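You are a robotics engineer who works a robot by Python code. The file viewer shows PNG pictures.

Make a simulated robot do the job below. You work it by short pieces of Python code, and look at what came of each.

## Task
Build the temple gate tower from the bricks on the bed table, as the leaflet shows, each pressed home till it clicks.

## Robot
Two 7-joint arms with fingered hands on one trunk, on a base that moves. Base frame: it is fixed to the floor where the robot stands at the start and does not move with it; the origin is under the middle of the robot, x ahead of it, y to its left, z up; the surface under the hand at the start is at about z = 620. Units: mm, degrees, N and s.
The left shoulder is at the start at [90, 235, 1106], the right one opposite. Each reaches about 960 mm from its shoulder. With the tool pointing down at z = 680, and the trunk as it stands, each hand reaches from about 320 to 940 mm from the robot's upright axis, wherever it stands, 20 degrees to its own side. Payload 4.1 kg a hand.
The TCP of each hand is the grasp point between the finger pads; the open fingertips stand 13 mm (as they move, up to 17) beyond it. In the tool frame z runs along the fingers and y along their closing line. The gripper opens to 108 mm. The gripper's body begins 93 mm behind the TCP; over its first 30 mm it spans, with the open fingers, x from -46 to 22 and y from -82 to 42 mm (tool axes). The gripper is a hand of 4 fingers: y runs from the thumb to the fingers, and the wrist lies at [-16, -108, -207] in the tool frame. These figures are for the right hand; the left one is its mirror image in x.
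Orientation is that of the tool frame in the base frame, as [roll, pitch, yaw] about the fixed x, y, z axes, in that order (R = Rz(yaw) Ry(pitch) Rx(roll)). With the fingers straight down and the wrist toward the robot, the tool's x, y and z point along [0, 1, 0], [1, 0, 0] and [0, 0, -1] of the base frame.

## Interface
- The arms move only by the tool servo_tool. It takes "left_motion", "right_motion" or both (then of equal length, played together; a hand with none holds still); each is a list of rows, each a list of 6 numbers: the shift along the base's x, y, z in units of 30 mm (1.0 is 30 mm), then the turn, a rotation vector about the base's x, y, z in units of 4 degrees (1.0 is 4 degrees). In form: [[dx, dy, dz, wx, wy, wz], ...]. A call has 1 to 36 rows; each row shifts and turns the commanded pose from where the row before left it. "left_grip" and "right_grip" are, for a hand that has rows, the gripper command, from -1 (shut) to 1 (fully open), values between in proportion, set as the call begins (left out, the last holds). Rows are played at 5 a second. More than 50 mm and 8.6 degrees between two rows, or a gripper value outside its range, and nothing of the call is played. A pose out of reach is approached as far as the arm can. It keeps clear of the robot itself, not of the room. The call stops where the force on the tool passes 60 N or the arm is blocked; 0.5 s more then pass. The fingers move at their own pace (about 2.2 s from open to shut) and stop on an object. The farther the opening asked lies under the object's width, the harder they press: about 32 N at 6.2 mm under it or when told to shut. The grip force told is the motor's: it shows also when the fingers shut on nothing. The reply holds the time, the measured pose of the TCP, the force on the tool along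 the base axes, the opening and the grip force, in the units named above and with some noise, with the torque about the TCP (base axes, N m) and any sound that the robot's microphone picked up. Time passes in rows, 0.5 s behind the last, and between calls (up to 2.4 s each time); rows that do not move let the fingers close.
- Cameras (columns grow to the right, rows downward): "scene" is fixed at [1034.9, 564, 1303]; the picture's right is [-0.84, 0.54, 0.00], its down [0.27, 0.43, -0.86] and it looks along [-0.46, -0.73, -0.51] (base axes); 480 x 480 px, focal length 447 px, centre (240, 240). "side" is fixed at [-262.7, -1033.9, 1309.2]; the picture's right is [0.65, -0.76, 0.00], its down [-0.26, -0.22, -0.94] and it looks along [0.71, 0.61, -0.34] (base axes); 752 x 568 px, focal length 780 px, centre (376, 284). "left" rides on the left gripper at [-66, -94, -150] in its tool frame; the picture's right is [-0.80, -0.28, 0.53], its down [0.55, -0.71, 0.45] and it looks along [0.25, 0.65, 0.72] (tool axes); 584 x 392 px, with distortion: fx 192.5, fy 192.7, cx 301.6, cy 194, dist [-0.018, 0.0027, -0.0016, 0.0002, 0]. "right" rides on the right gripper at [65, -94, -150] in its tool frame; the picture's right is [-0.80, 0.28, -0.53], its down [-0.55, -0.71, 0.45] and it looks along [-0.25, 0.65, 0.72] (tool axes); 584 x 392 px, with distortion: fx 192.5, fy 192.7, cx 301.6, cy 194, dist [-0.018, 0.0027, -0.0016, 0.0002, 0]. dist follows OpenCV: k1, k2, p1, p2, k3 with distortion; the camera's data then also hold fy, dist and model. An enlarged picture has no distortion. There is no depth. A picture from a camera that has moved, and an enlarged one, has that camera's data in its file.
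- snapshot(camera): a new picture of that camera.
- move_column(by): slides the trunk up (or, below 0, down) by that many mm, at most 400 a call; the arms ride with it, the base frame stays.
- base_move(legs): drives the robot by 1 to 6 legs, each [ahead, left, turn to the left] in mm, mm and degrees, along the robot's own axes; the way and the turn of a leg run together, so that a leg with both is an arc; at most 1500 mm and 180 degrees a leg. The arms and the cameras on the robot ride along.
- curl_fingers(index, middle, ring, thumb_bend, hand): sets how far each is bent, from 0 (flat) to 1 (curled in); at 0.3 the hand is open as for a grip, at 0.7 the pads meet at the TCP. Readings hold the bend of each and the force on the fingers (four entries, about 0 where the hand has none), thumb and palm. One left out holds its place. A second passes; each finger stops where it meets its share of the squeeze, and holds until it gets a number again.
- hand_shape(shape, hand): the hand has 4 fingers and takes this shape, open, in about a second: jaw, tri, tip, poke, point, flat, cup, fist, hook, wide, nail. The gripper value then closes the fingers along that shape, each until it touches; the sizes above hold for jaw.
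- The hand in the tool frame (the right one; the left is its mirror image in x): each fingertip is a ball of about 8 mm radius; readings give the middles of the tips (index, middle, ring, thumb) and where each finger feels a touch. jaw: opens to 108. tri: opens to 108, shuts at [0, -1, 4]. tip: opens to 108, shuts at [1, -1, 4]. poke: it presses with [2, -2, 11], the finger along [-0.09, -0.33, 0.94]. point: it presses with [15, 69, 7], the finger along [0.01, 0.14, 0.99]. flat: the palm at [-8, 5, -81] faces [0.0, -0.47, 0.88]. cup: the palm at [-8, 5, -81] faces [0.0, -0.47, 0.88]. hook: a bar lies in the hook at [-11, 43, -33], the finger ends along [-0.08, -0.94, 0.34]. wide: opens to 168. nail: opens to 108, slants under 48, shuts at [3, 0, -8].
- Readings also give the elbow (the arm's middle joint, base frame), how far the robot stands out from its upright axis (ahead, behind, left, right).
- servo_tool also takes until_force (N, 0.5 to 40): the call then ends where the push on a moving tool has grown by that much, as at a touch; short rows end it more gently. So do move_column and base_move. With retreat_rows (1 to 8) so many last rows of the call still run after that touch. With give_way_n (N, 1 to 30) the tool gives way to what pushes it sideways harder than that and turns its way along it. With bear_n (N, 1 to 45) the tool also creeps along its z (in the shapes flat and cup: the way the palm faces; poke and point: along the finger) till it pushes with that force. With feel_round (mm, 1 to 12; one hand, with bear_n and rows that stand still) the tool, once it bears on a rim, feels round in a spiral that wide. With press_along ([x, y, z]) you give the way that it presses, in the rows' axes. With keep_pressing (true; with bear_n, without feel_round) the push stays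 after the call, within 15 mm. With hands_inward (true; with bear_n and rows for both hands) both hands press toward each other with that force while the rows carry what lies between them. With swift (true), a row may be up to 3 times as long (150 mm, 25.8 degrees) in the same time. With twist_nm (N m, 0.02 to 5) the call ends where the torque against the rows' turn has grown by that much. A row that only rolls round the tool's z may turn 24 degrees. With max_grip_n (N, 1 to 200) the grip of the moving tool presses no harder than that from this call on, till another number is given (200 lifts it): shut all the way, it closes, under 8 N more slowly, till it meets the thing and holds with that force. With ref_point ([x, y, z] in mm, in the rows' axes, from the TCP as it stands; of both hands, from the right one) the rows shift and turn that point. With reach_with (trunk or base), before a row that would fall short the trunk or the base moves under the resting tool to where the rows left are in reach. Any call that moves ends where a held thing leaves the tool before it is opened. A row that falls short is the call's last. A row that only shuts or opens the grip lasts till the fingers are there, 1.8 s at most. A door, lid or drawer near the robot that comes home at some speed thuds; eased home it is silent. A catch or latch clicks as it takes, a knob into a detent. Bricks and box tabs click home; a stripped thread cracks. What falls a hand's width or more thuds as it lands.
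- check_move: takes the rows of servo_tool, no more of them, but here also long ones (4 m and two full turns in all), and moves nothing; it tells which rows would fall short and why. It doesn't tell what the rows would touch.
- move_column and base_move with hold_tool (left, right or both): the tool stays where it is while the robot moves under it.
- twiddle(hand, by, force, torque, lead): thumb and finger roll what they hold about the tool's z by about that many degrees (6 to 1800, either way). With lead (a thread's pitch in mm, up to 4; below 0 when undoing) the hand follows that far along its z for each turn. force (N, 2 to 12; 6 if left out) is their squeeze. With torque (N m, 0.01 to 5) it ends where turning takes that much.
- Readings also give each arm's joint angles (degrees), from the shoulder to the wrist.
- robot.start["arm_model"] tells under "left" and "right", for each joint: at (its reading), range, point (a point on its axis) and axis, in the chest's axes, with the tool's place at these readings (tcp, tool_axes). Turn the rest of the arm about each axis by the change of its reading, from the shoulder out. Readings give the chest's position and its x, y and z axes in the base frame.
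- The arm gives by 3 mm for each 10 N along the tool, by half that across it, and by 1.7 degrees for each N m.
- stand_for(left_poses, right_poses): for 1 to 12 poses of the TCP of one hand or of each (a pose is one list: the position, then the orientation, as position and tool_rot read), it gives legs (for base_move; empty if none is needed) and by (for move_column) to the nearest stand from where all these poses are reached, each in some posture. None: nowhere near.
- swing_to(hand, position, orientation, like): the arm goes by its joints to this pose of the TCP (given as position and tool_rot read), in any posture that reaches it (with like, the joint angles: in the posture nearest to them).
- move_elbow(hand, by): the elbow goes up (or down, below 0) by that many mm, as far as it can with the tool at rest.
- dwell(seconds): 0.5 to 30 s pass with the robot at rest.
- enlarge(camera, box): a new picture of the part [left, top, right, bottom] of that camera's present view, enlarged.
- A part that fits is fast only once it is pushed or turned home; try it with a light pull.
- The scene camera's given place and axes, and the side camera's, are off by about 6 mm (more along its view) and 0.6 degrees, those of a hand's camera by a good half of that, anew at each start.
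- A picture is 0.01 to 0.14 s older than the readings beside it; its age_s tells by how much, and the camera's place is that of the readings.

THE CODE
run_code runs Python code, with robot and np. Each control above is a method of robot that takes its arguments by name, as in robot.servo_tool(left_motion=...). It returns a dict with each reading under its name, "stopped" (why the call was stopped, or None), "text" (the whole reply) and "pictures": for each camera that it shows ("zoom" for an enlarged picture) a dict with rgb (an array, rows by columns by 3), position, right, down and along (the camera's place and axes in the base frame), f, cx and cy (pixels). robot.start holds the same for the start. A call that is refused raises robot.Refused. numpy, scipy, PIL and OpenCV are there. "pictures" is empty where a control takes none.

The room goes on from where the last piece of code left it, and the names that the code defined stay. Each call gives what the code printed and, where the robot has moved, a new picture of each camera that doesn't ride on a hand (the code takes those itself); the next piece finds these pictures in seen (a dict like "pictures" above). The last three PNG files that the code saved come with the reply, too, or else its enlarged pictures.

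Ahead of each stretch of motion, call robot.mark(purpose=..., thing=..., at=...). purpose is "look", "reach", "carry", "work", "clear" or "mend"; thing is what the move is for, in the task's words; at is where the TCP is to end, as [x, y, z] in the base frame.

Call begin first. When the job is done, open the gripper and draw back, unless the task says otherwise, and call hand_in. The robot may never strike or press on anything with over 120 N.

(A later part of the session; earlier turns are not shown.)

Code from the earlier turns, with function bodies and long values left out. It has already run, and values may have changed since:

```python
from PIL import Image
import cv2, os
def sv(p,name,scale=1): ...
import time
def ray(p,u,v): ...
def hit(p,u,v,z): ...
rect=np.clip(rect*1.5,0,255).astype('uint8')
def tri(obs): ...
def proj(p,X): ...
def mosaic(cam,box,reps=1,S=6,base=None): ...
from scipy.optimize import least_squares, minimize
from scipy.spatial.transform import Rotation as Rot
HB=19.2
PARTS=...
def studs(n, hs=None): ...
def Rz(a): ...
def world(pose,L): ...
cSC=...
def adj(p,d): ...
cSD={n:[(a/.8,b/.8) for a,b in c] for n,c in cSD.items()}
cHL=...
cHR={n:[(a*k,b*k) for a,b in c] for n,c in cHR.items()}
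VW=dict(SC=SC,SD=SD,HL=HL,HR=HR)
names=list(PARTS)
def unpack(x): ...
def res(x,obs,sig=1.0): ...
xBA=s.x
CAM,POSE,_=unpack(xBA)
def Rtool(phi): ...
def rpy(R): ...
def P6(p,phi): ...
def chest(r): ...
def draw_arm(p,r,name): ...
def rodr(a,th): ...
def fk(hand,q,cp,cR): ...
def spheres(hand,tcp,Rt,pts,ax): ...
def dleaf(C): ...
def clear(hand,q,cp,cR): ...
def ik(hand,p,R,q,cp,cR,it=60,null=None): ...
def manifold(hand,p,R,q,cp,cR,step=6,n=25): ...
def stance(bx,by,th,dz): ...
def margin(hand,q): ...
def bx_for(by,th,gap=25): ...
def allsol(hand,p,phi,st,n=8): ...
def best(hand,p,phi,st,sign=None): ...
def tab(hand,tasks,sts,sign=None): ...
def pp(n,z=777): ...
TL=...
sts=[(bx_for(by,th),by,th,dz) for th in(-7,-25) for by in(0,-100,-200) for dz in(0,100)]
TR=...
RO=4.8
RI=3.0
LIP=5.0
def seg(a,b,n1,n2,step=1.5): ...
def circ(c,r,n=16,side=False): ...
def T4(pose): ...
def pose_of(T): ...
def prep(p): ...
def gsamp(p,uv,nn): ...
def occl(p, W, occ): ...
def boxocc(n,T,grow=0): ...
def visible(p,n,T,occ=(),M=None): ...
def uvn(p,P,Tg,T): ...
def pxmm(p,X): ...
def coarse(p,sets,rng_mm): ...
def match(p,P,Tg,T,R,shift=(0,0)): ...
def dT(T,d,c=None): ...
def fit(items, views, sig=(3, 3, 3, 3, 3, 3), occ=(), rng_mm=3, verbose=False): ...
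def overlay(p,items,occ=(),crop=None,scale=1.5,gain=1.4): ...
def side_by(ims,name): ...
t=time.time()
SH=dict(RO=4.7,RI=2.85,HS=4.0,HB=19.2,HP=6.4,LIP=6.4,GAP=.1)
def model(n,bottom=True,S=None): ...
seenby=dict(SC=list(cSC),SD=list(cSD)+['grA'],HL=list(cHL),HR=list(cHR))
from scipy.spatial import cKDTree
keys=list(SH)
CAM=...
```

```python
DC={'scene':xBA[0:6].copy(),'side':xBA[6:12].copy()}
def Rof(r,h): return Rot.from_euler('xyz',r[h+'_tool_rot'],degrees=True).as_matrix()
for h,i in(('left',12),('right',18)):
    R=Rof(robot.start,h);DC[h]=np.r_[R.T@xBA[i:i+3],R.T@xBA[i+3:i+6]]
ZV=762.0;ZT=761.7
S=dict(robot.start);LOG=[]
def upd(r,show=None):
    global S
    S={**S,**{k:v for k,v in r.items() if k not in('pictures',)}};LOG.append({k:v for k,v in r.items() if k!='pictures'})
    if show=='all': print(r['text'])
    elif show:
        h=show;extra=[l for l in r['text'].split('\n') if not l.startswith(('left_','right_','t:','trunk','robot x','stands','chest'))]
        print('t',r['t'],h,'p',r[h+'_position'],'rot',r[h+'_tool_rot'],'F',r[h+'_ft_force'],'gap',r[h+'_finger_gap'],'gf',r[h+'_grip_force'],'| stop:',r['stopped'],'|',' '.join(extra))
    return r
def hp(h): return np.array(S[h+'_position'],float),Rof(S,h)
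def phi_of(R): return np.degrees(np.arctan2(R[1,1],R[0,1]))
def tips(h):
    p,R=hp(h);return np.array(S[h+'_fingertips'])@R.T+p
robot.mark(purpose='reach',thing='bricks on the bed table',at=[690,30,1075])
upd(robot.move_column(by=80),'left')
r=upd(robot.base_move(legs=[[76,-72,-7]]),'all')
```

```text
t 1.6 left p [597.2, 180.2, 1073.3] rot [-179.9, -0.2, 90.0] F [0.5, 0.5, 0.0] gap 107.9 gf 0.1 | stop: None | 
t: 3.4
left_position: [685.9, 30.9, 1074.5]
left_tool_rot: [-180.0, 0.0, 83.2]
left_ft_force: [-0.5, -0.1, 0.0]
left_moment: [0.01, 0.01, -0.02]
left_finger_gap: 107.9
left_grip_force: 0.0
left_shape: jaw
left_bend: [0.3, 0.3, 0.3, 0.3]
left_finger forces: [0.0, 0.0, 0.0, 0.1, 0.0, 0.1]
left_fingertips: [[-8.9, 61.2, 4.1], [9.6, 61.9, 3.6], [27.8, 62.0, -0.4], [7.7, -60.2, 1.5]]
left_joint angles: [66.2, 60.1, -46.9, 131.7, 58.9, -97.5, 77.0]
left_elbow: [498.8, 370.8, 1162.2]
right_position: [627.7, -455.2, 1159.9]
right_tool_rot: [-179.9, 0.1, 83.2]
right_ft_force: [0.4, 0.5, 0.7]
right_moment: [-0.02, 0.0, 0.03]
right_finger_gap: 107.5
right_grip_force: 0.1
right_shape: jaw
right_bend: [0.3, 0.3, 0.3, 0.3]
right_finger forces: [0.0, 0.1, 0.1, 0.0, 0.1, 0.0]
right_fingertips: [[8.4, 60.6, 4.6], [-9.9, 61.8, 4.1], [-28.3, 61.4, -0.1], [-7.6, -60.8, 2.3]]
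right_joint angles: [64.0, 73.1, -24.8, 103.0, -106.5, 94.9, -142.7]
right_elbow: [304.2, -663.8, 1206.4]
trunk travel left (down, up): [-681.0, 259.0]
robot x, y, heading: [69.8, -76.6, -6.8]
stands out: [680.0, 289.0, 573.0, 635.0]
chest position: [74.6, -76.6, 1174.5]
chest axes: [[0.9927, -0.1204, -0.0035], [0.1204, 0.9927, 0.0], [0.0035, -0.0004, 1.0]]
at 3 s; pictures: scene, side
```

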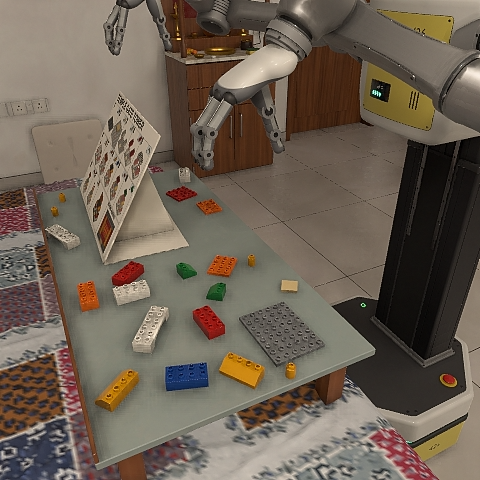

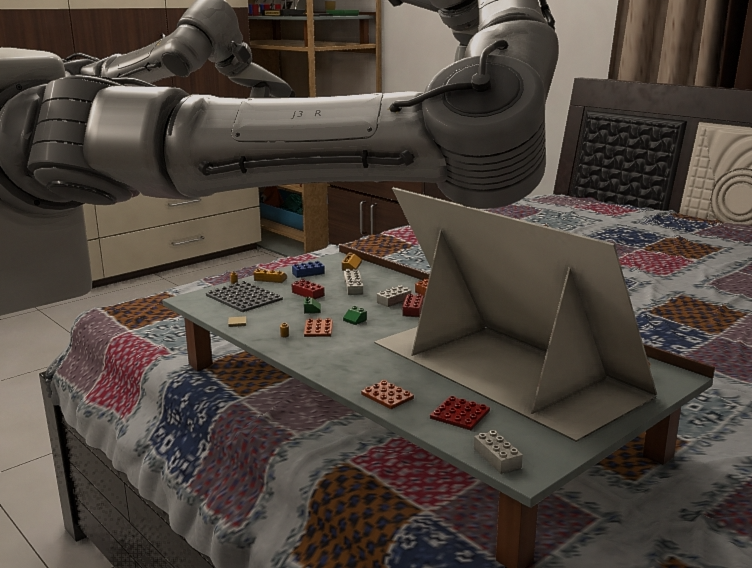

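```python
im=Image.fromarray(cv2.GaussianBlur(rect,(0,0),1.5))
side_by([np.array(im.crop(b).resize((int((b[2]-b[0])*1.8),int((b[3]-b[1])*1.8)),Image.BICUBIC)) for b in[(1920,680,2330,1160),(1070,1200,1510,1670)]],'a.png')
def fixcam(p,cam):
    if cam in('scene','side'): return adj(p,DC[cam])
    R=Rof(S,cam);return adj(p,np.r_[R@DC[cam][:3],R@DC[cam][3:]])
def view(cam,X,rad=60,reps=1):
    # sharp picture round the points X
    base=robot.snapshot(camera=cam)['pictures'][cam];b=fixcam(base,cam);b['dist']=None
    X=np.atleast_2d(X);pts=np.vstack([X+rad*np.array(o) for o in[(1,0,0),(-1,0,0),(0,1,0),(0,-1,0),(.7,.7,0),(.7,-.7,0),(-.7,.7,0),(-.7,-.7,0),(0,0,.5),(0,0,-.3)]])
    uv=proj(b,pts);box=[*np.floor(uv.min(0)),*np.ceil(uv.max(0))]
    return fixcam(mosaic(cam,box,reps=reps,base=base),cam)
def camfix(p,items,sig=(3,3,3,.5,.5,.5),occ=(),rng_mm=4):
    # moves the camera so that the known items fit
    Ts,d,info=fit(items,[p],sig=sig,occ=occ,rng_mm=rng_mm)
    D=items[0][1]@np.linalg.inv(Ts[0]);q=dict(p);q['position']=D[:3,:3]@p['position']+D[:3,3]
    for k_ in('right','down','along'): q[k_]=D[:3,:3]@p[k_]
    return q,d,info
TW={n:T4(POSE[n]) for n in names}
v=view('left',[[660,0,770],[760,-100,770],[830,-100,770]],80)
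q,d,info=camfix(v,[(n,TW[n]) for n in['grA','grB','orA','redA','whA','redB','archA']]);print(d,info,q['position']-v['position'])
sv(v,'b.png',.6)
```

```text
[ 1.21  0.79  0.69 -0.11 -0.16  0.02] {'n': 1800, 'med': 0.0888323640746207, 'inl': 0.7532994923857868} [ 0.05 -1.67 -0.34]
at 3 s; pictures: a.png, b.png
```

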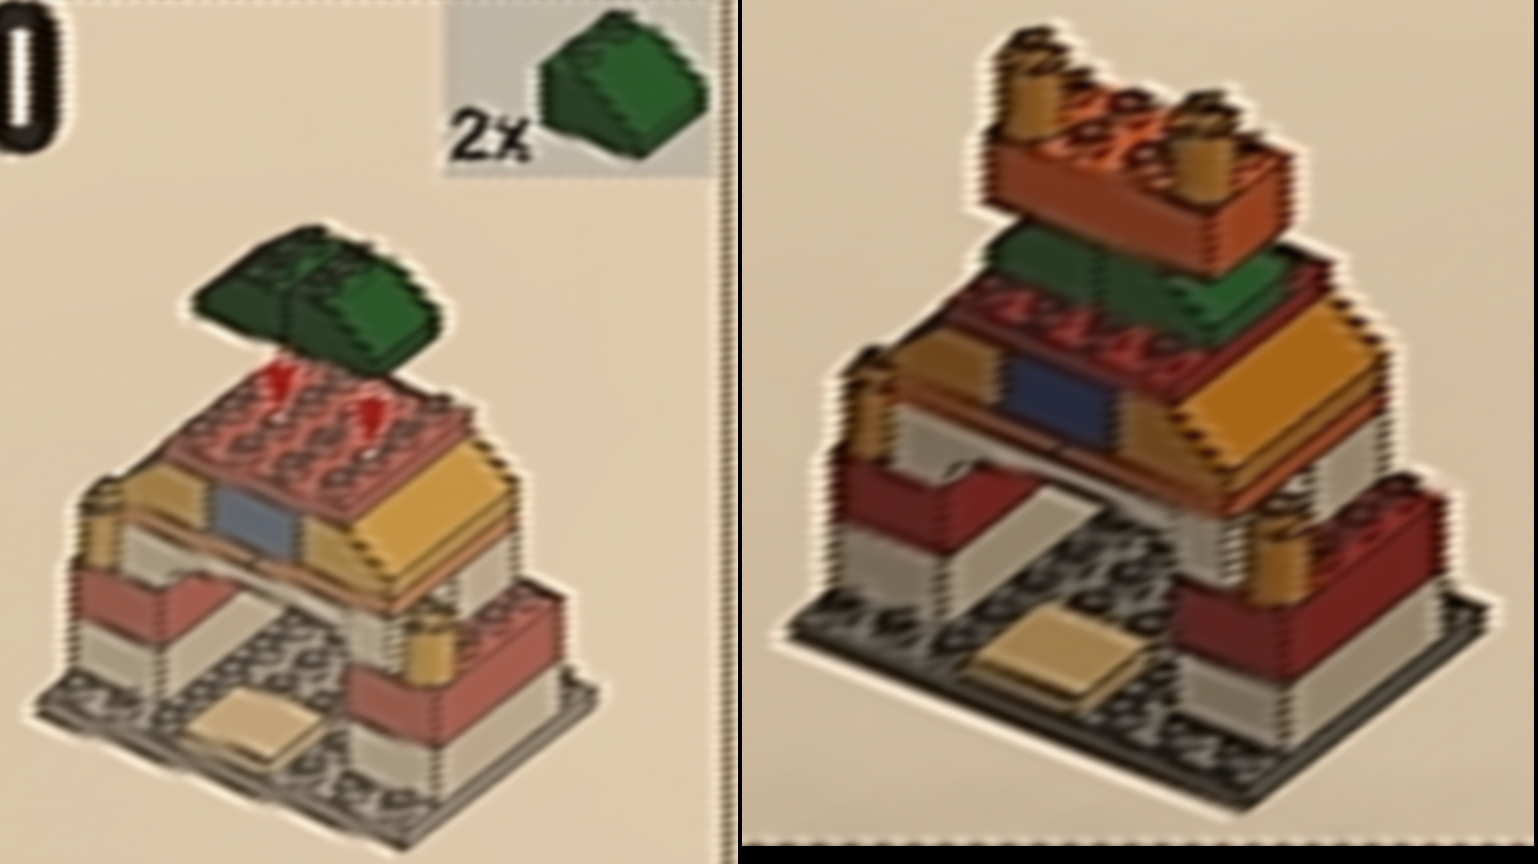

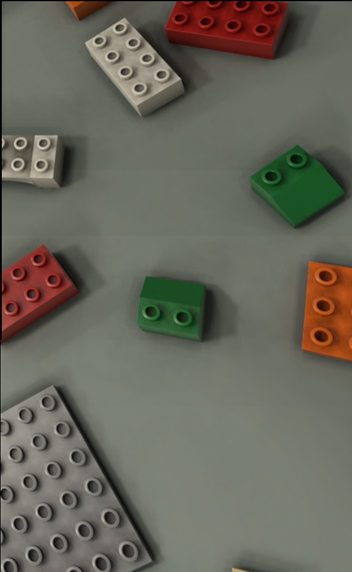

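```python
from scipy.spatial.transform import Slerp
def G(mm): return float(np.clip(mm/54-1,-1,1))
def plan(h,wps,v=42,w=7.5,acc=14,rnd=40,start=None):
    p0,R0=hp(h) if start is None else start
    Ps=[p0];Rs=[R0]
    for p,R in wps:
        Ps.append(np.array(p,float));Rs.append(Rs[-1] if R is None else (Rtool(R) if np.isscalar(R) else R))
    Ps=np.array(Ps);RR=Rot.from_matrix(np.array(Rs))
    dl=np.linalg.norm(np.diff(Ps,axis=0),axis=1);da=np.degrees((RR[1:]*RR[:-1].inv()).magnitude())
    L=np.r_[0,np.cumsum(np.maximum(np.maximum(dl,da*v/w),1e-3))]
    s=np.linspace(0,L[-1],max(20,int(L[-1]*2)));P=np.stack([np.interp(s,L,Ps[:,i]) for i in range(3)],1);sr=s.copy()
    for j in range(1,len(L)-1):   # round the corners
        r=min(rnd,(L[j]-L[j-1])*.5,(L[j+1]-L[j])*.5);m=abs(s-L[j])<r;t=((s[m]-L[j]+r)/(2*r))[:,None]
        A=np.array([np.interp(L[j]-r,L,Ps[:,i]) for i in range(3)]);B=np.array([np.interp(L[j]+r,L,Ps[:,i]) for i in range(3)])
        P[m]=(1-t)**2*A+2*t*(1-t)*Ps[j]+t*t*B
    n=1
    while True:
        k_=np.arange(n)+.5;prof=np.minimum(v,np.minimum(k_+.3,n-k_+.1)*acc)
        if prof.sum()>=L[-1]: break
        n+=1
    ss=np.minimum(np.r_[0,np.cumsum(prof)/prof.sum()*L[-1]],L[-1])
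    PP=np.stack([np.interp(ss,s,P[:,i]) for i in range(3)],1);QQ=Slerp(L,RR)(ss)
    rows=np.hstack([np.diff(PP,axis=0)/30,np.degrees((QQ[1:]*QQ[:-1].inv()).as_rotvec())/4])
    return rows,PP,QQ.as_matrix()
def simulate(h,PP,QQ):
    cp,cR=chest(S);q=np.array(S[h+'_joint angles']);cl=[];mg=[];oks=[];oth='left' if h=='right' else 'right'
    Co,ro=spheres(oth,*fk(oth,S[oth+'_joint angles'],cp,cR));do=[]
    for p,R in zip(PP,QQ):
        q,ok=ik(h,p,R,q,cp,cR);cl.append(clear(h,q,cp,cR));mg.append(margin(h,q));oks.append(ok)
        C,r=spheres(h,*fk(h,q,cp,cR));do.append((np.linalg.norm(C[:,None]-Co[None],axis=2)-r[:,None]-ro[None]).min())
    return dict(clear=round(min(cl)),margin=round(min(mg)),ok=all(oks),other=round(min(do)),q=q.round())
def chk(h,wps,**kw):
    rows,PP,QQ=plan(h,wps,**kw);print(len(rows),'rows',simulate(h,PP,QQ));print(robot.check_move(**{h+'_motion':rows[:36].tolist()})['text'])
def go(h,wps,grip=None,minclear=12,opts={},**kw):
    rows,PP,QQ=plan(h,wps,**kw);sim=simulate(h,PP,QQ)
    if sim['clear']<minclear or sim['other']<20: raise Exception('too near '+str(sim))
    for i in range(0,len(rows),36):
        a={h+'_motion':rows[i:i+36].tolist(),**opts}
        if grip is not None: a[h+'_grip']=G(grip)
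        r=upd(robot.servo_tool(**a),h)
        if r['stopped']: break
    cp,cR=chest(S);print('   err',PP[-1]-hp(h)[0],'q',S[h+'_joint angles'],'clear',round(clear(h,np.array(S[h+'_joint angles']),cp,cR)))
    return r
tp=POSE['tile'];phi=tp[3]-180
chk('left',[((tp[0],tp[1],830),phi),((tp[0],tp[1],795),phi)])
robot.mark(purpose='reach',thing='tan tile',at=[tp[0],tp[1],774])
upd(robot.hand_shape(shape='tri',hand='left'),'left');print(S['left_fingertips'])
r=go('left',[((tp[0],tp[1],840),phi),((tp[0],tp[1],793),phi)],grip=44);print(S['left_fingertips'])
```

```text
10 rows {'clear': 126, 'margin': 3, 'ok': True, 'other': 325, 'q': array([ 31.,  59., -64., 135.,  23., -63.,  52.])}
every row is in reach
left fingertips at the last pose, as now bent (base frame): [[607.0, -24.0, 792.0], [620.0, -10.0, 792.0], [631.0, 3.0, 796.0], [524.0, 67.0, 794.0]]
t 4.3 left p [685.7, 32.4, 1073.9] rot [-180.0, -0.1, 83.2] F [-0.3, 0.2, -0.6] gap 105.3 gf 0.1 | stop: None | 
[[-10.1, 61.0, 4.1], [9.6, 61.9, 3.6], [26.7, -8.3, -53.9], [7.7, -60.2, 1.5]]
t 7.4 left p [566.7, 20.8, 794.6] rot [-179.8, -0.1, 49.6] F [-0.2, 1.2, 0.7] gap 44.2 gf 0.1 | stop: None | left joints allow a turn about the tool's z of: [280.0, -60.0]
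   err [ 0.29  0.25 -1.6 ] q [30.9, 58.7, -63.8, 135.8, 22.7, -63.5, 51.9] clear 129
[[-8.7, 30.5, 4.7], [8.2, 29.3, 4.6], [26.9, -6.8, -58.9], [2.5, -30.2, 2.8]]
at 7 s; pictures: scene, side
```

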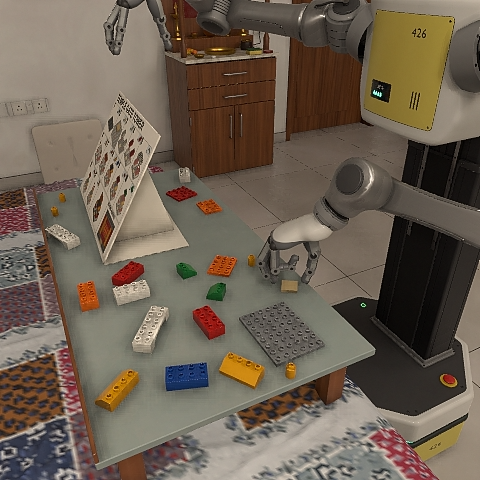

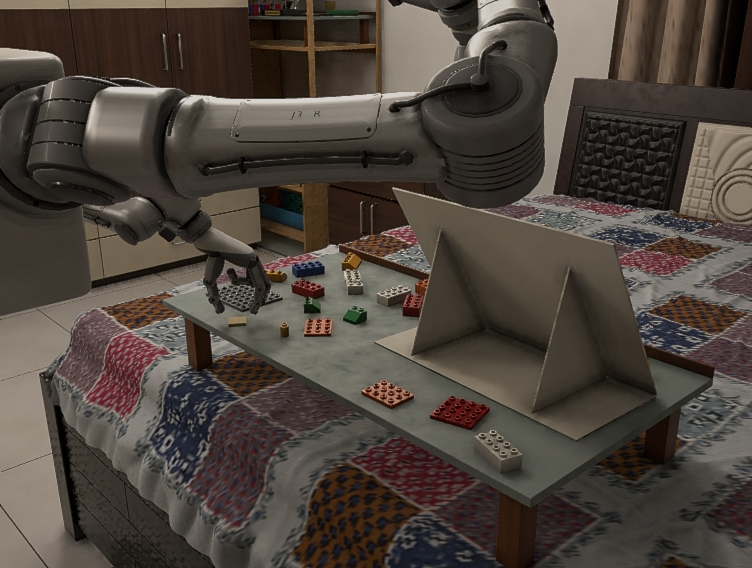

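```python
def tipocc(h,grow=1):
    p,R=hp(h);o=[]
    for i,t in enumerate(np.array(S[h+'_fingertips'])):
        if t[2]<-25: continue
        s=-1 if i==3 else 1
        for f in(0,8,16,24,32,42,52): o.append(('sph',p+R@(t+[0,s*f*.2,-f]),8+grow+min(f,24)*.12))
    return o
def ovl(p,items,h,X,rad=45,size=620,occ=()):
    im=overlay(p,items,occ=occ,crop=(np.array(X,float),rad,size))
    if h:
        u,v=proj(p,X)[0];s=rad*pxmm(p,X);x0,y0=int(u-s),int(v-s);sc=size/(int(v+s)-y0)
        for t in tips(h):
            d=t-p['position'];d/=np.linalg.norm(d);e1=np.cross(d,[0,0,1]);e1/=np.linalg.norm(e1);e2=np.cross(d,e1);a=np.linspace(0,2*np.pi,40)[:,None]
            for u,v in (proj(p,t+8*(e1*np.cos(a)+e2*np.sin(a)))-[x0,y0]+.5)*sc-.5: cv2.circle(im,(int(round(u)),int(round(v))),1,(255,0,255),-1)
    return im
X=np.array([tp[0],tp[1],785])
V=[view(c,X,60) for c in('scene','side','left')]
q,d,info=camfix(V[2],[('tile',TW['tile'])],sig=(3,3,3,.1,.1,.1));print(d,info)
side_by([ovl(p,[('tile',TW['tile'])],'left',X,55) for p in V],'a.png')
print(V[2]['position'],hp('left')[0]+hp('left')[1]@[-66,-94,-150])
for i in range(3):
    r=robot.snapshot(camera='left');print(r.keys(),r['pictures']['left']['position'])
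```

```text
[ 0.49 -3.36  0.84 -0.01 -0.    0.  ] {'n': 116, 'med': 0.035019400257606303, 'inl': 0.8527131782945736}
[453.66  30.47 946.36] [452.57  30.92 944.81]
dict_keys(['stopped', 'text', 'taken', 'pictures']) [454.1  31.7 946.1]
dict_keys(['stopped', 'text', 'taken', 'pictures']) [454.1  31.7 946.1]
dict_keys(['stopped', 'text', 'taken', 'pictures']) [454.1  31.7 946.1]
at 7 s; pictures: a.png
```

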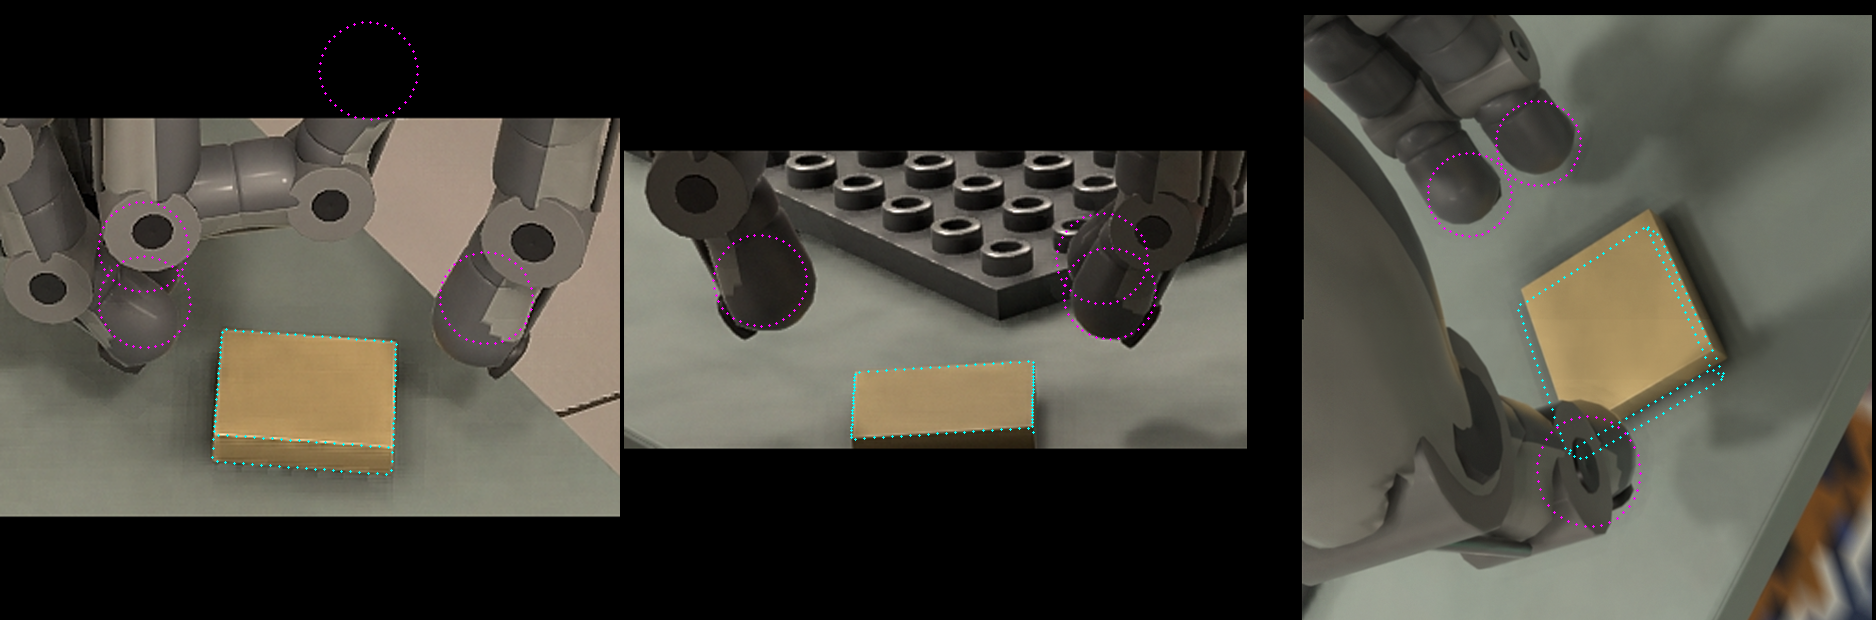

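```python
OFF={'left':np.array([1.5,1.7,-1.]),'right':np.array([0,0,-.5])}   # true (map) = reading + OFF
def RT(phi,tilt=0): return Rtool(phi)@Rot.from_euler('x',-tilt,degrees=True).as_matrix()
def rel(h,d,rv=(0,0,0),n=1,still=0,**kw):
    row=list(np.array(d,float)/30/n)+list(np.array(rv,float)/4/n)
    return upd(robot.servo_tool(**{h+'_motion':[row]*n+[[0.]*6]*still},**kw),h)
tgt=np.array([tp[0],tp[1],0])-OFF['left']
r=go('left',[((tgt[0],tgt[1],781),RT(phi,2)),((tgt[0],tgt[1],772),None)],v=3.5,acc=4,rnd=3,opts=dict(until_force=2))
print(r['text'])
X=np.array([tp[0],tp[1],775])
V=[view(c,X,60) for c in('scene','side','left')]
side_by([ovl(p,[('tile',TW['tile'])],'left',X,45) for p in V],'a.png')
```

```text
t 9.2 left p [565.7, 19.8, 777.1] rot [178.2, 0.0, 49.5] F [-1.4, 1.2, 15.6] gap 45.1 gf 0.2 | stop: None | left joints allow a turn about the tool's z of: [280.0, -90.0]
   err [-0.21 -0.45 -5.1 ] q [27.6, 57.5, -63.9, 133.7, 18.0, -60.3, 51.6] clear 107
t: 9.2
left_position: [565.7, 19.8, 777.1]
left_tool_rot: [178.2, 0.0, 49.5]
left_ft_force: [-1.4, 1.2, 15.6]
left_moment: [0.3, 0.42, 0.02]
left_finger_gap: 45.1
left_grip_force: 0.2
left_shape: tri
left_bend: [0.53, 0.54, 0.95, 0.52]
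left_finger forces: [0.0, 0.0, 0.0, 0.0, 0.0, 0.0]
left_fingertips: [[-8.7, 30.5, 4.7], [8.2, 29.3, 4.6], [26.9, -6.8, -58.9], [2.5, -30.2, 2.8]]
left_joint angles: [27.6, 57.5, -63.9, 133.7, 18.0, -60.3, 51.6]
left_elbow: [371.1, 425.3, 987.2]
right_position: [627.3, -455.5, 1158.8]
right_tool_rot: [-179.9, 0.0, 83.2]
right_ft_force: [0.3, 0.5, -0.3]
right_moment: [-0.01, 0.01, -0.02]
right_finger_gap: 107.5
right_grip_force: 0.0
right_shape: jaw
right_bend: [0.3, 0.3, 0.3, 0.3]
right_finger forces: [0.1, 0.0, 0.0, 0.0, 0.1, 0.1]
right_fingertips: [[8.4, 60.6, 4.6], [-9.9, 61.8, 4.1], [-28.3, 61.4, -0.1], [-7.6, -60.8, 2.3]]
right_joint angles: [64.1, 72.9, -25.0, 102.6, -106.6, 94.9, -142.9]
right_elbow: [307.2, -663.2, 1209.6]
left joints allow a turn about the tool's z of: [280.0, -90.0]
trunk travel left (down, up): [-681.0, 259.0]
robot x, y, heading: [69.7, -76.5, -6.8]
stands out: [680.0, 289.0, 605.0, 635.0]
chest position: [74.1, -76.7, 1173.0]
chest axes: [[0.9927, -0.1203, -0.0025], [0.1203, 0.9927, 0.0006], [0.0024, -0.0009, 1.0]]
at 9 s; pictures: scene, side, a.png
```

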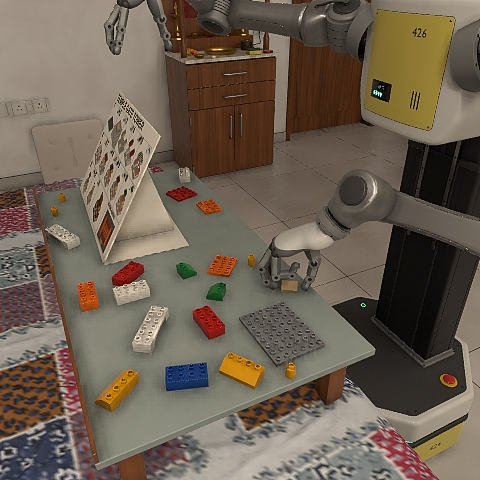

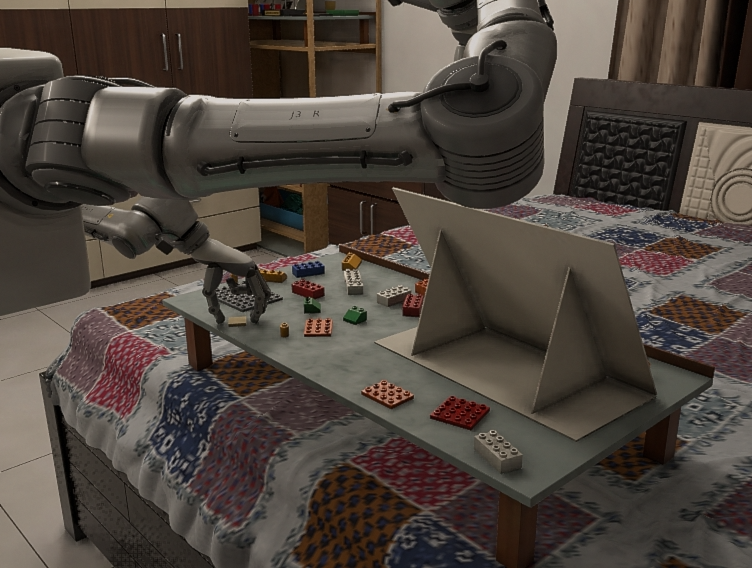

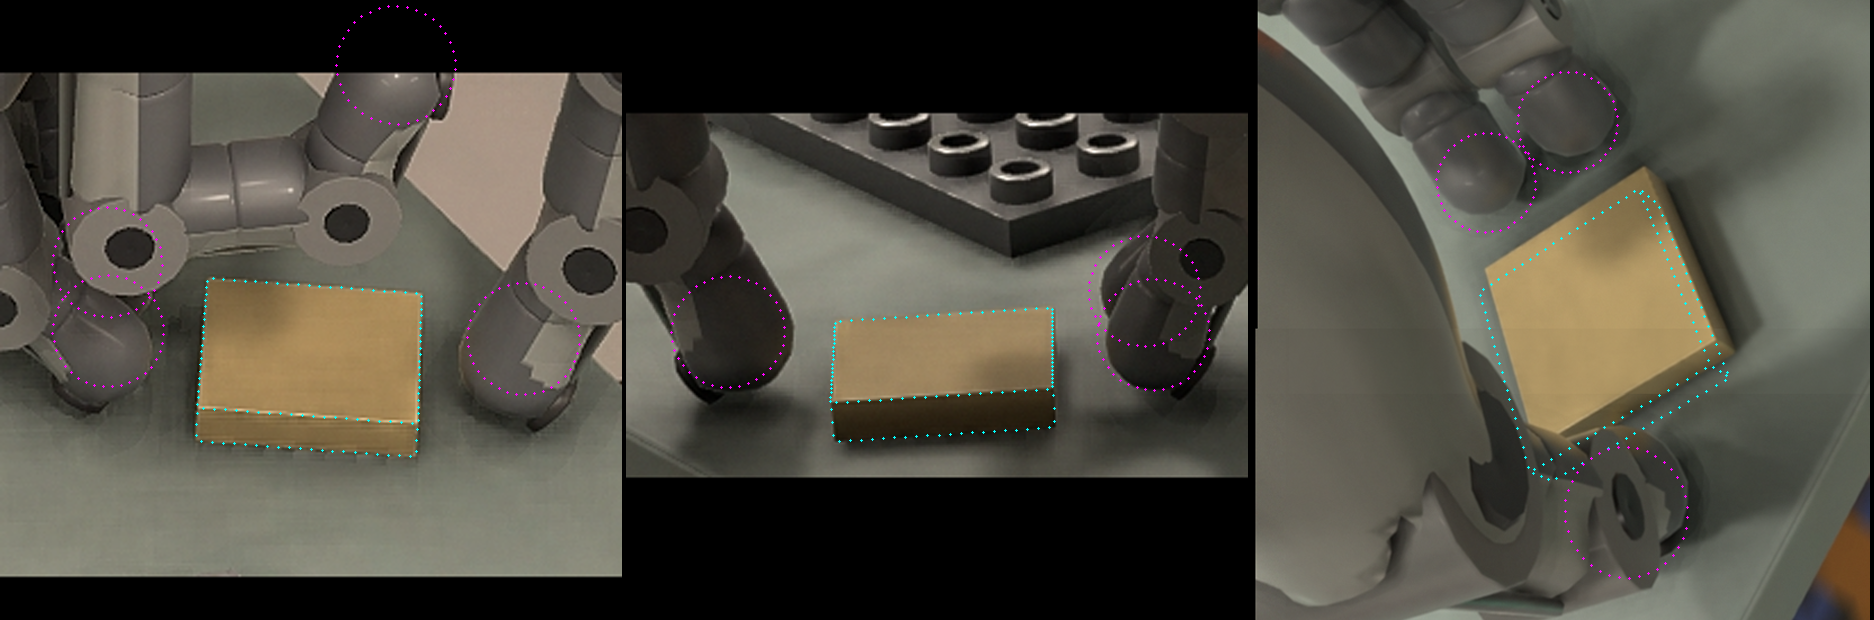

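```python
robot.mark(purpose='reach',thing='tan tile',at=[566,20,777])
r=upd(robot.servo_tool(left_motion=[[0,0,4.3/30,0,0,0]]+[[0]*6]*6,left_grip=G(20),max_grip_n=8),'left')
print(S['left_fingertips'],S['left_finger forces']);print([l for l in r['text'].split('\n') if 'touch' in l or 'feel' in l])
V=[view(c,X,60) for c in('scene','side','left')]
side_by([ovl(p,[],'left',X,40) for p in V],'a.png')
```

```text
t 11.1 left p [565.4, 19.5, 778.7] rot [177.9, 0.0, 49.5] F [-0.3, -0.8, 6.8] gap 19.7 gf 3.2 | stop: None | left joints allow a turn about the tool's z of: [280.0, -90.0]
[[-8.1, 14.3, 3.1], [9.4, 16.2, 3.3], [26.6, -7.4, -62.0], [-0.2, -14.5, 1.8]] [0.0, 0.1, 0.1, 0.0, 0.0, 0.0]
[]
at 11 s; pictures: scene, side, a.png
```

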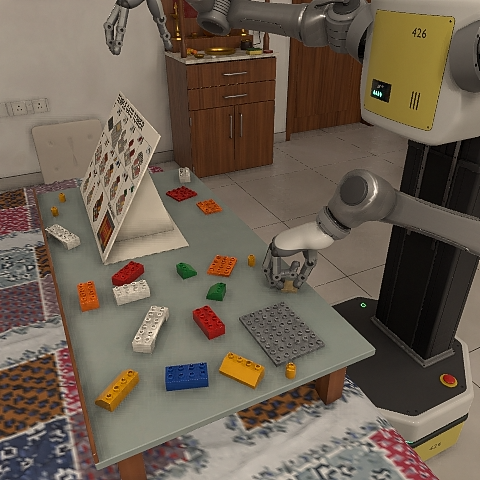

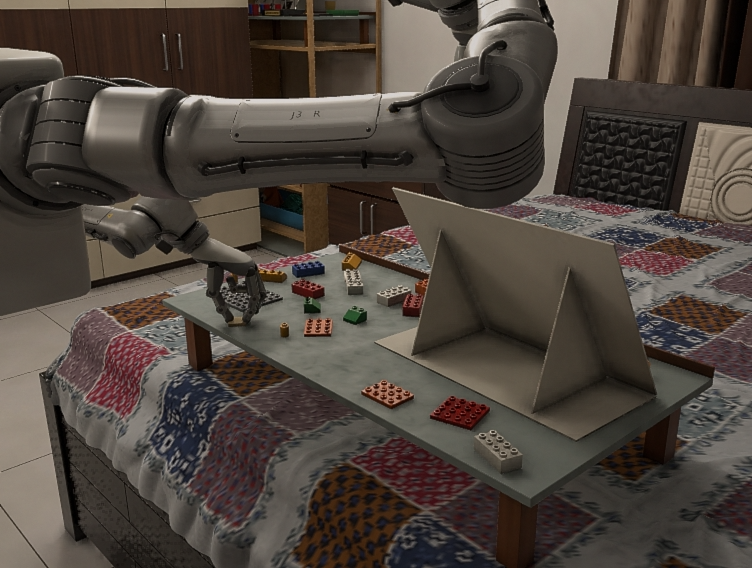

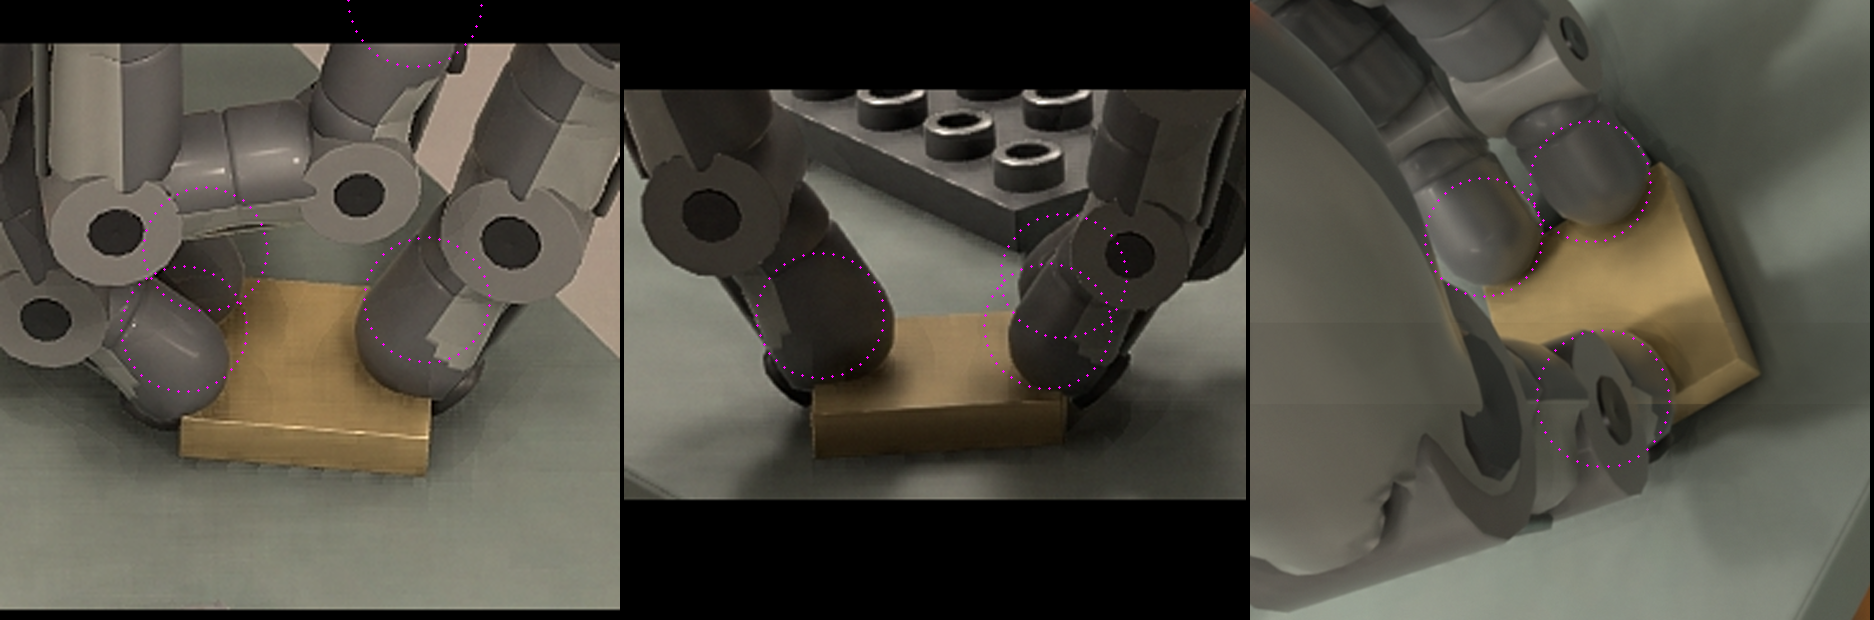

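```python
r=upd(robot.servo_tool(left_motion=[[0,0,1.8/30,0,0,0]]+[[0]*6]*4,left_grip=-1,max_grip_n=6),'left')
print(S['left_fingertips'],S['left_finger forces'])
robot.mark(purpose='carry',thing='tan tile',at=[692,111,790])
r=rel('left',[0,0,20],n=3)
print(S['left_fingertips'],S['left_finger forces'])
X=hp('left')[0]-[0,0,8]
V=[view(c,X,60) for c in('scene','side','left')]
side_by([ovl(p,[],'left',X,40) for p in V],'a.png')
```

```text
t 12.6 left p [564.7, 19.1, 779.1] rot [177.9, 0.1, 49.5] F [0.2, -0.3, 3.6] gap 9.0 gf 5.6 | stop: None | left joints allow a turn about the tool's z of: [280.0, -60.0]
[[-9.4, 8.8, 4.0], [9.7, 8.8, 3.2], [27.5, -4.6, -70.8], [-0.8, -7.4, 1.4]] [0.1, 0.2, 0.0, 0.0, 0.1, 0.2]
t 13.7 left p [565.2, 20.1, 790.0] rot [177.9, 0.0, 49.5] F [0.4, -0.3, 0.4] gap 3.5 gf 6.6 | stop: stopped in row 3 (left hand): the held thing left the tool; the commanded pose is now the measured one | left joints allow a turn about the tool's z of: [280.0, -60.0] stopped in row 3 (left hand): the held thing left the tool; the commanded pose is now the measured one
[[-8.6, 7.5, 4.0], [10.5, 6.0, 2.8], [27.5, -4.6, -70.8], [-1.7, -6.5, 1.3]] [0.0, 0.1, 0.0, 0.0, 0.0, 0.0]
at 14 s; pictures: scene, side, a.png
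```

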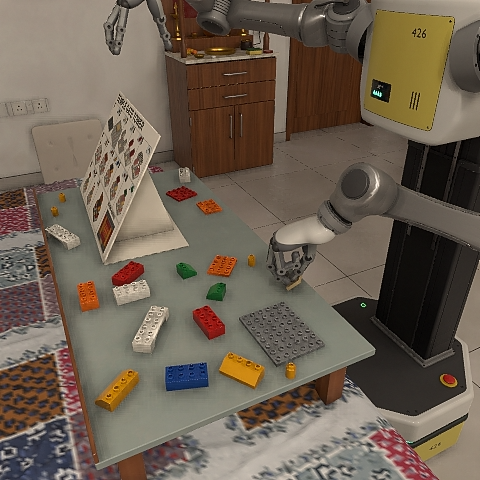

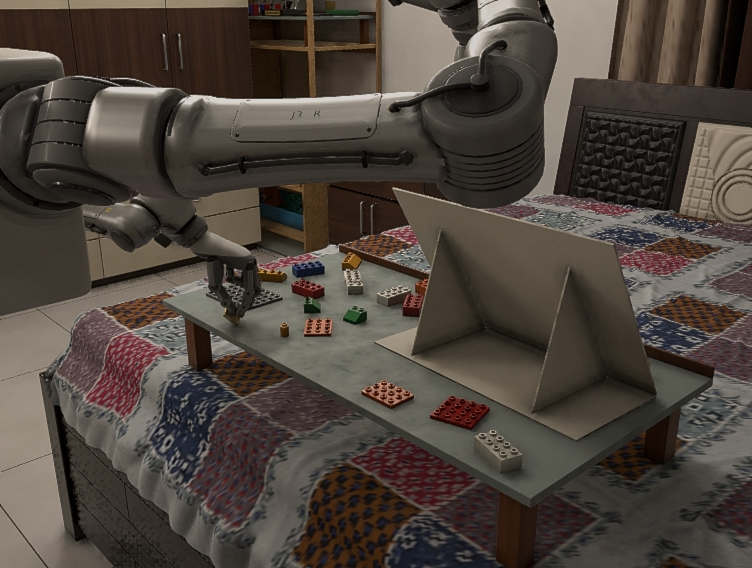

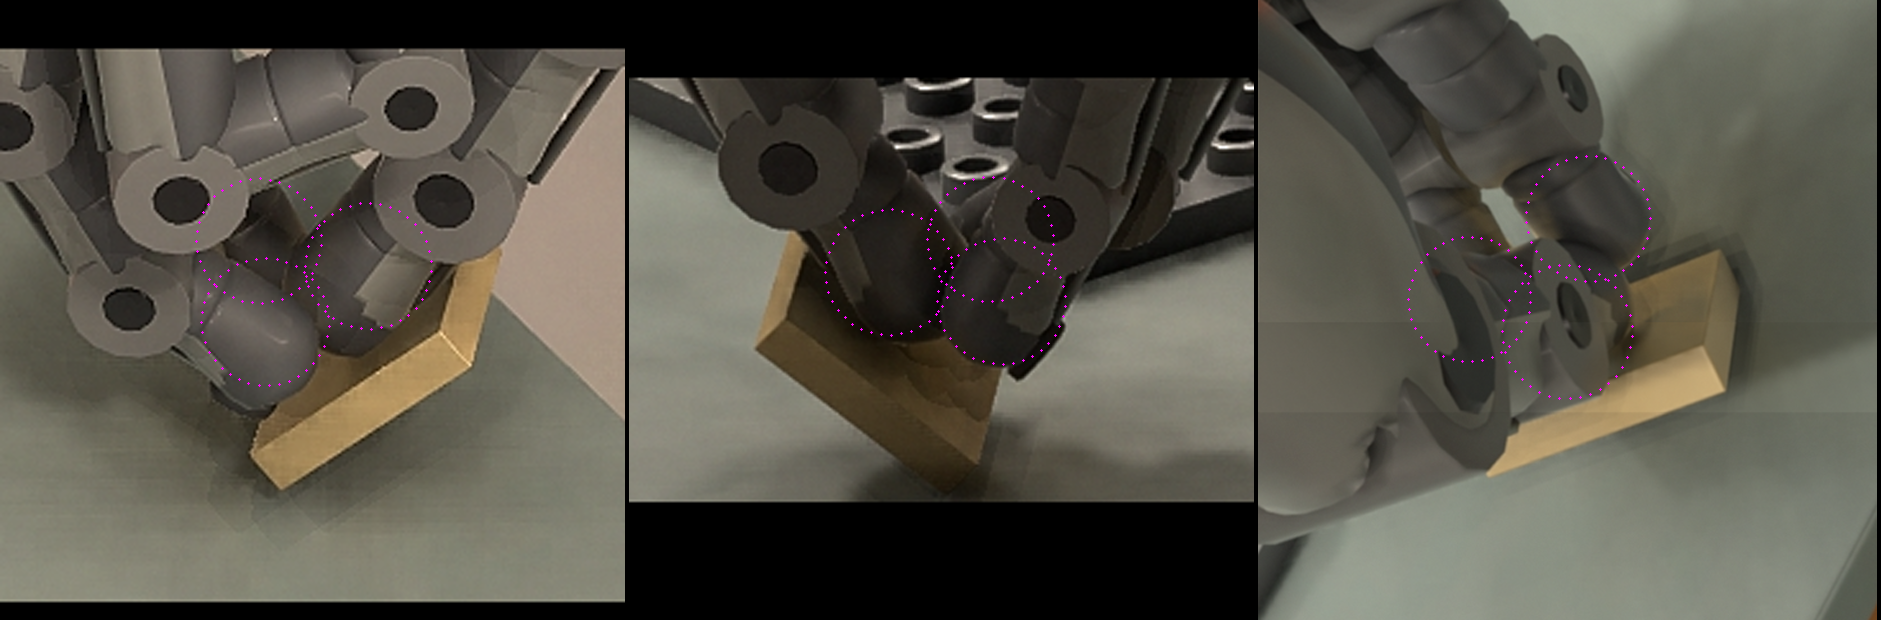

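```python
side_by([ovl(p,[],None,X-[0,0,6],30,900) for p in V[:2]],'a.png')
v=view('right',X,60);sv(v,'b.png',2)
print(LOG[-1]['text']);print(LOG[-2]['text'])
```

```text
Traceback (most recent call last):
  File "code26", line 3, in <module>
    v=view('right',X,60);sv(v,'b.png',2)
  File "code20", line 12, in view
    return fixcam(mosaic(cam,box,reps=reps,base=base),cam)
                  ~~~~~~^^^^^^^^^^^^^^^^^^^^^^^^^^^^^
  File "code7", line 15, in mosaic
    acc=np.zeros((H,W,3),'float32');wt=np.zeros((H,W,1),'float32')
ValueError: negative dimensions are not allowed
at 14 s; pictures: a.png
```

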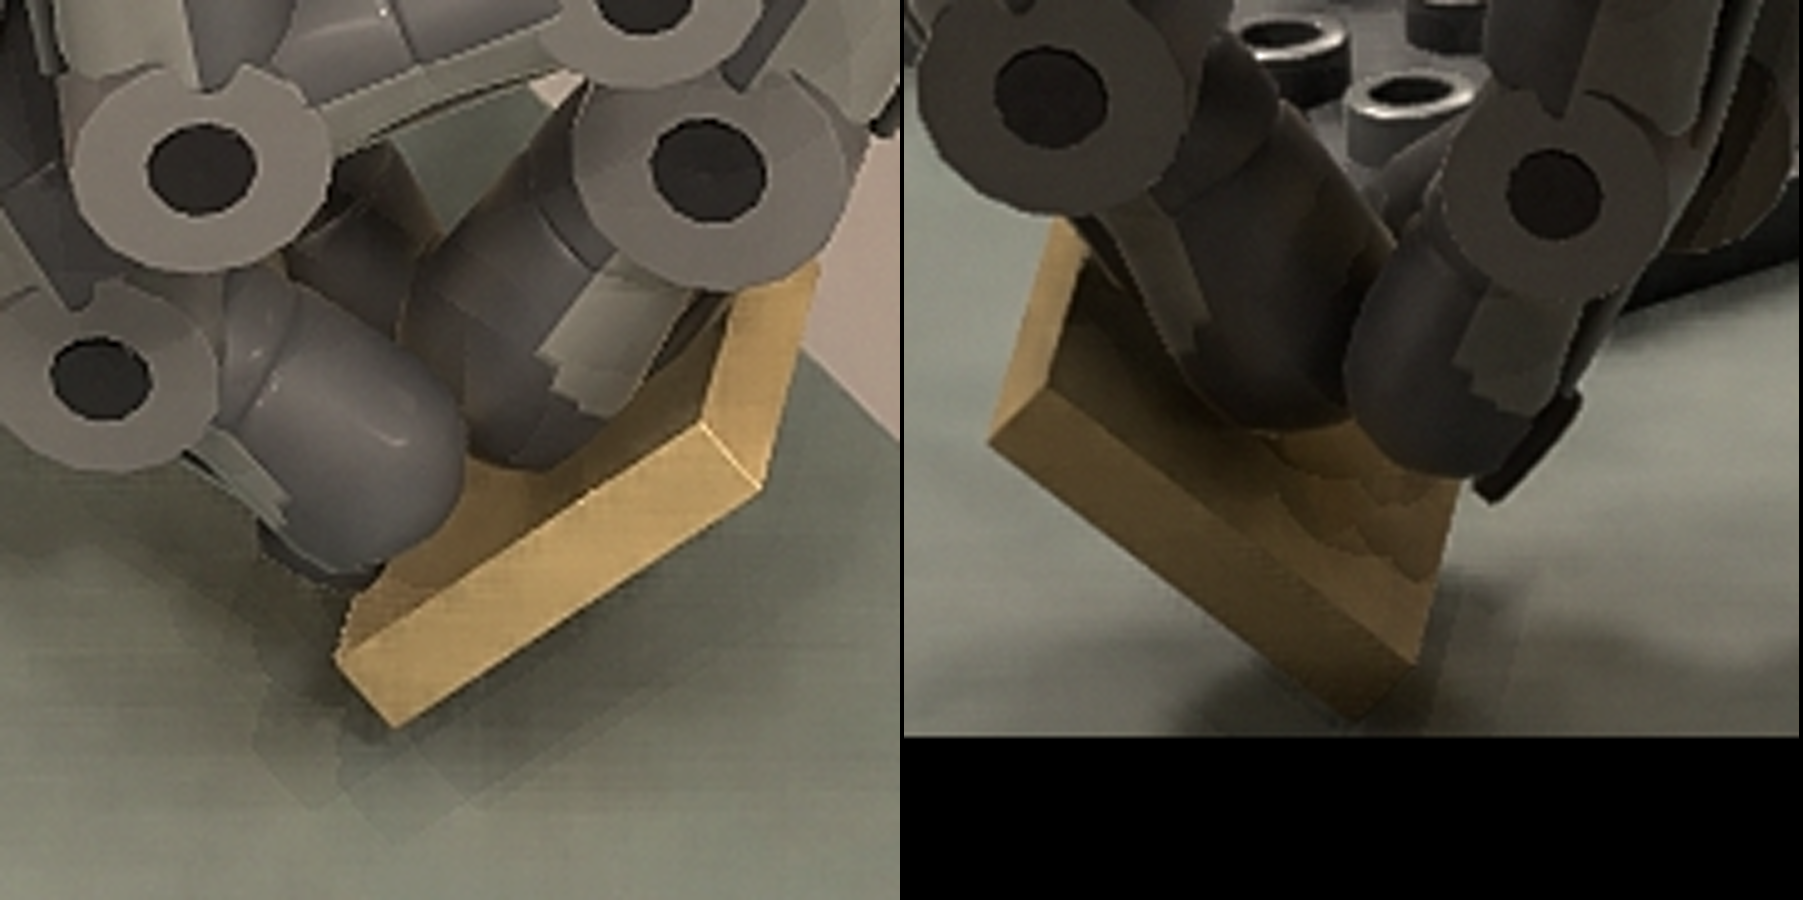

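```python
robot.mark(purpose='mend',thing='tan tile',at=[565,20,780])
r=rel('left',[0,0,-10],n=5,until_force=3)
print(S['left_fingertips'],S['left_finger forces'])
X=np.array([567,20,772.])
V=[view(c,X,60) for c in('scene','side','left')]
side_by([ovl(p,[],None,X,36) for p in V],'a.png')
```

```text
t 15.3 left p [564.0, 19.2, 779.8] rot [177.9, 0.1, 49.5] F [-1.3, 1.2, 0.1] gap 0.0 gf 6.2 | stop: None | left joints allow a turn about the tool's z of: [280.0, -60.0]
[[-10.2, 5.6, 4.8], [10.3, -0.5, 1.8], [26.8, -7.1, -67.7], [-2.3, -2.1, 1.4]] [0.0, 0.1, 0.0, 0.0, 0.0, 0.0]
at 15 s; pictures: scene, side, a.png
```

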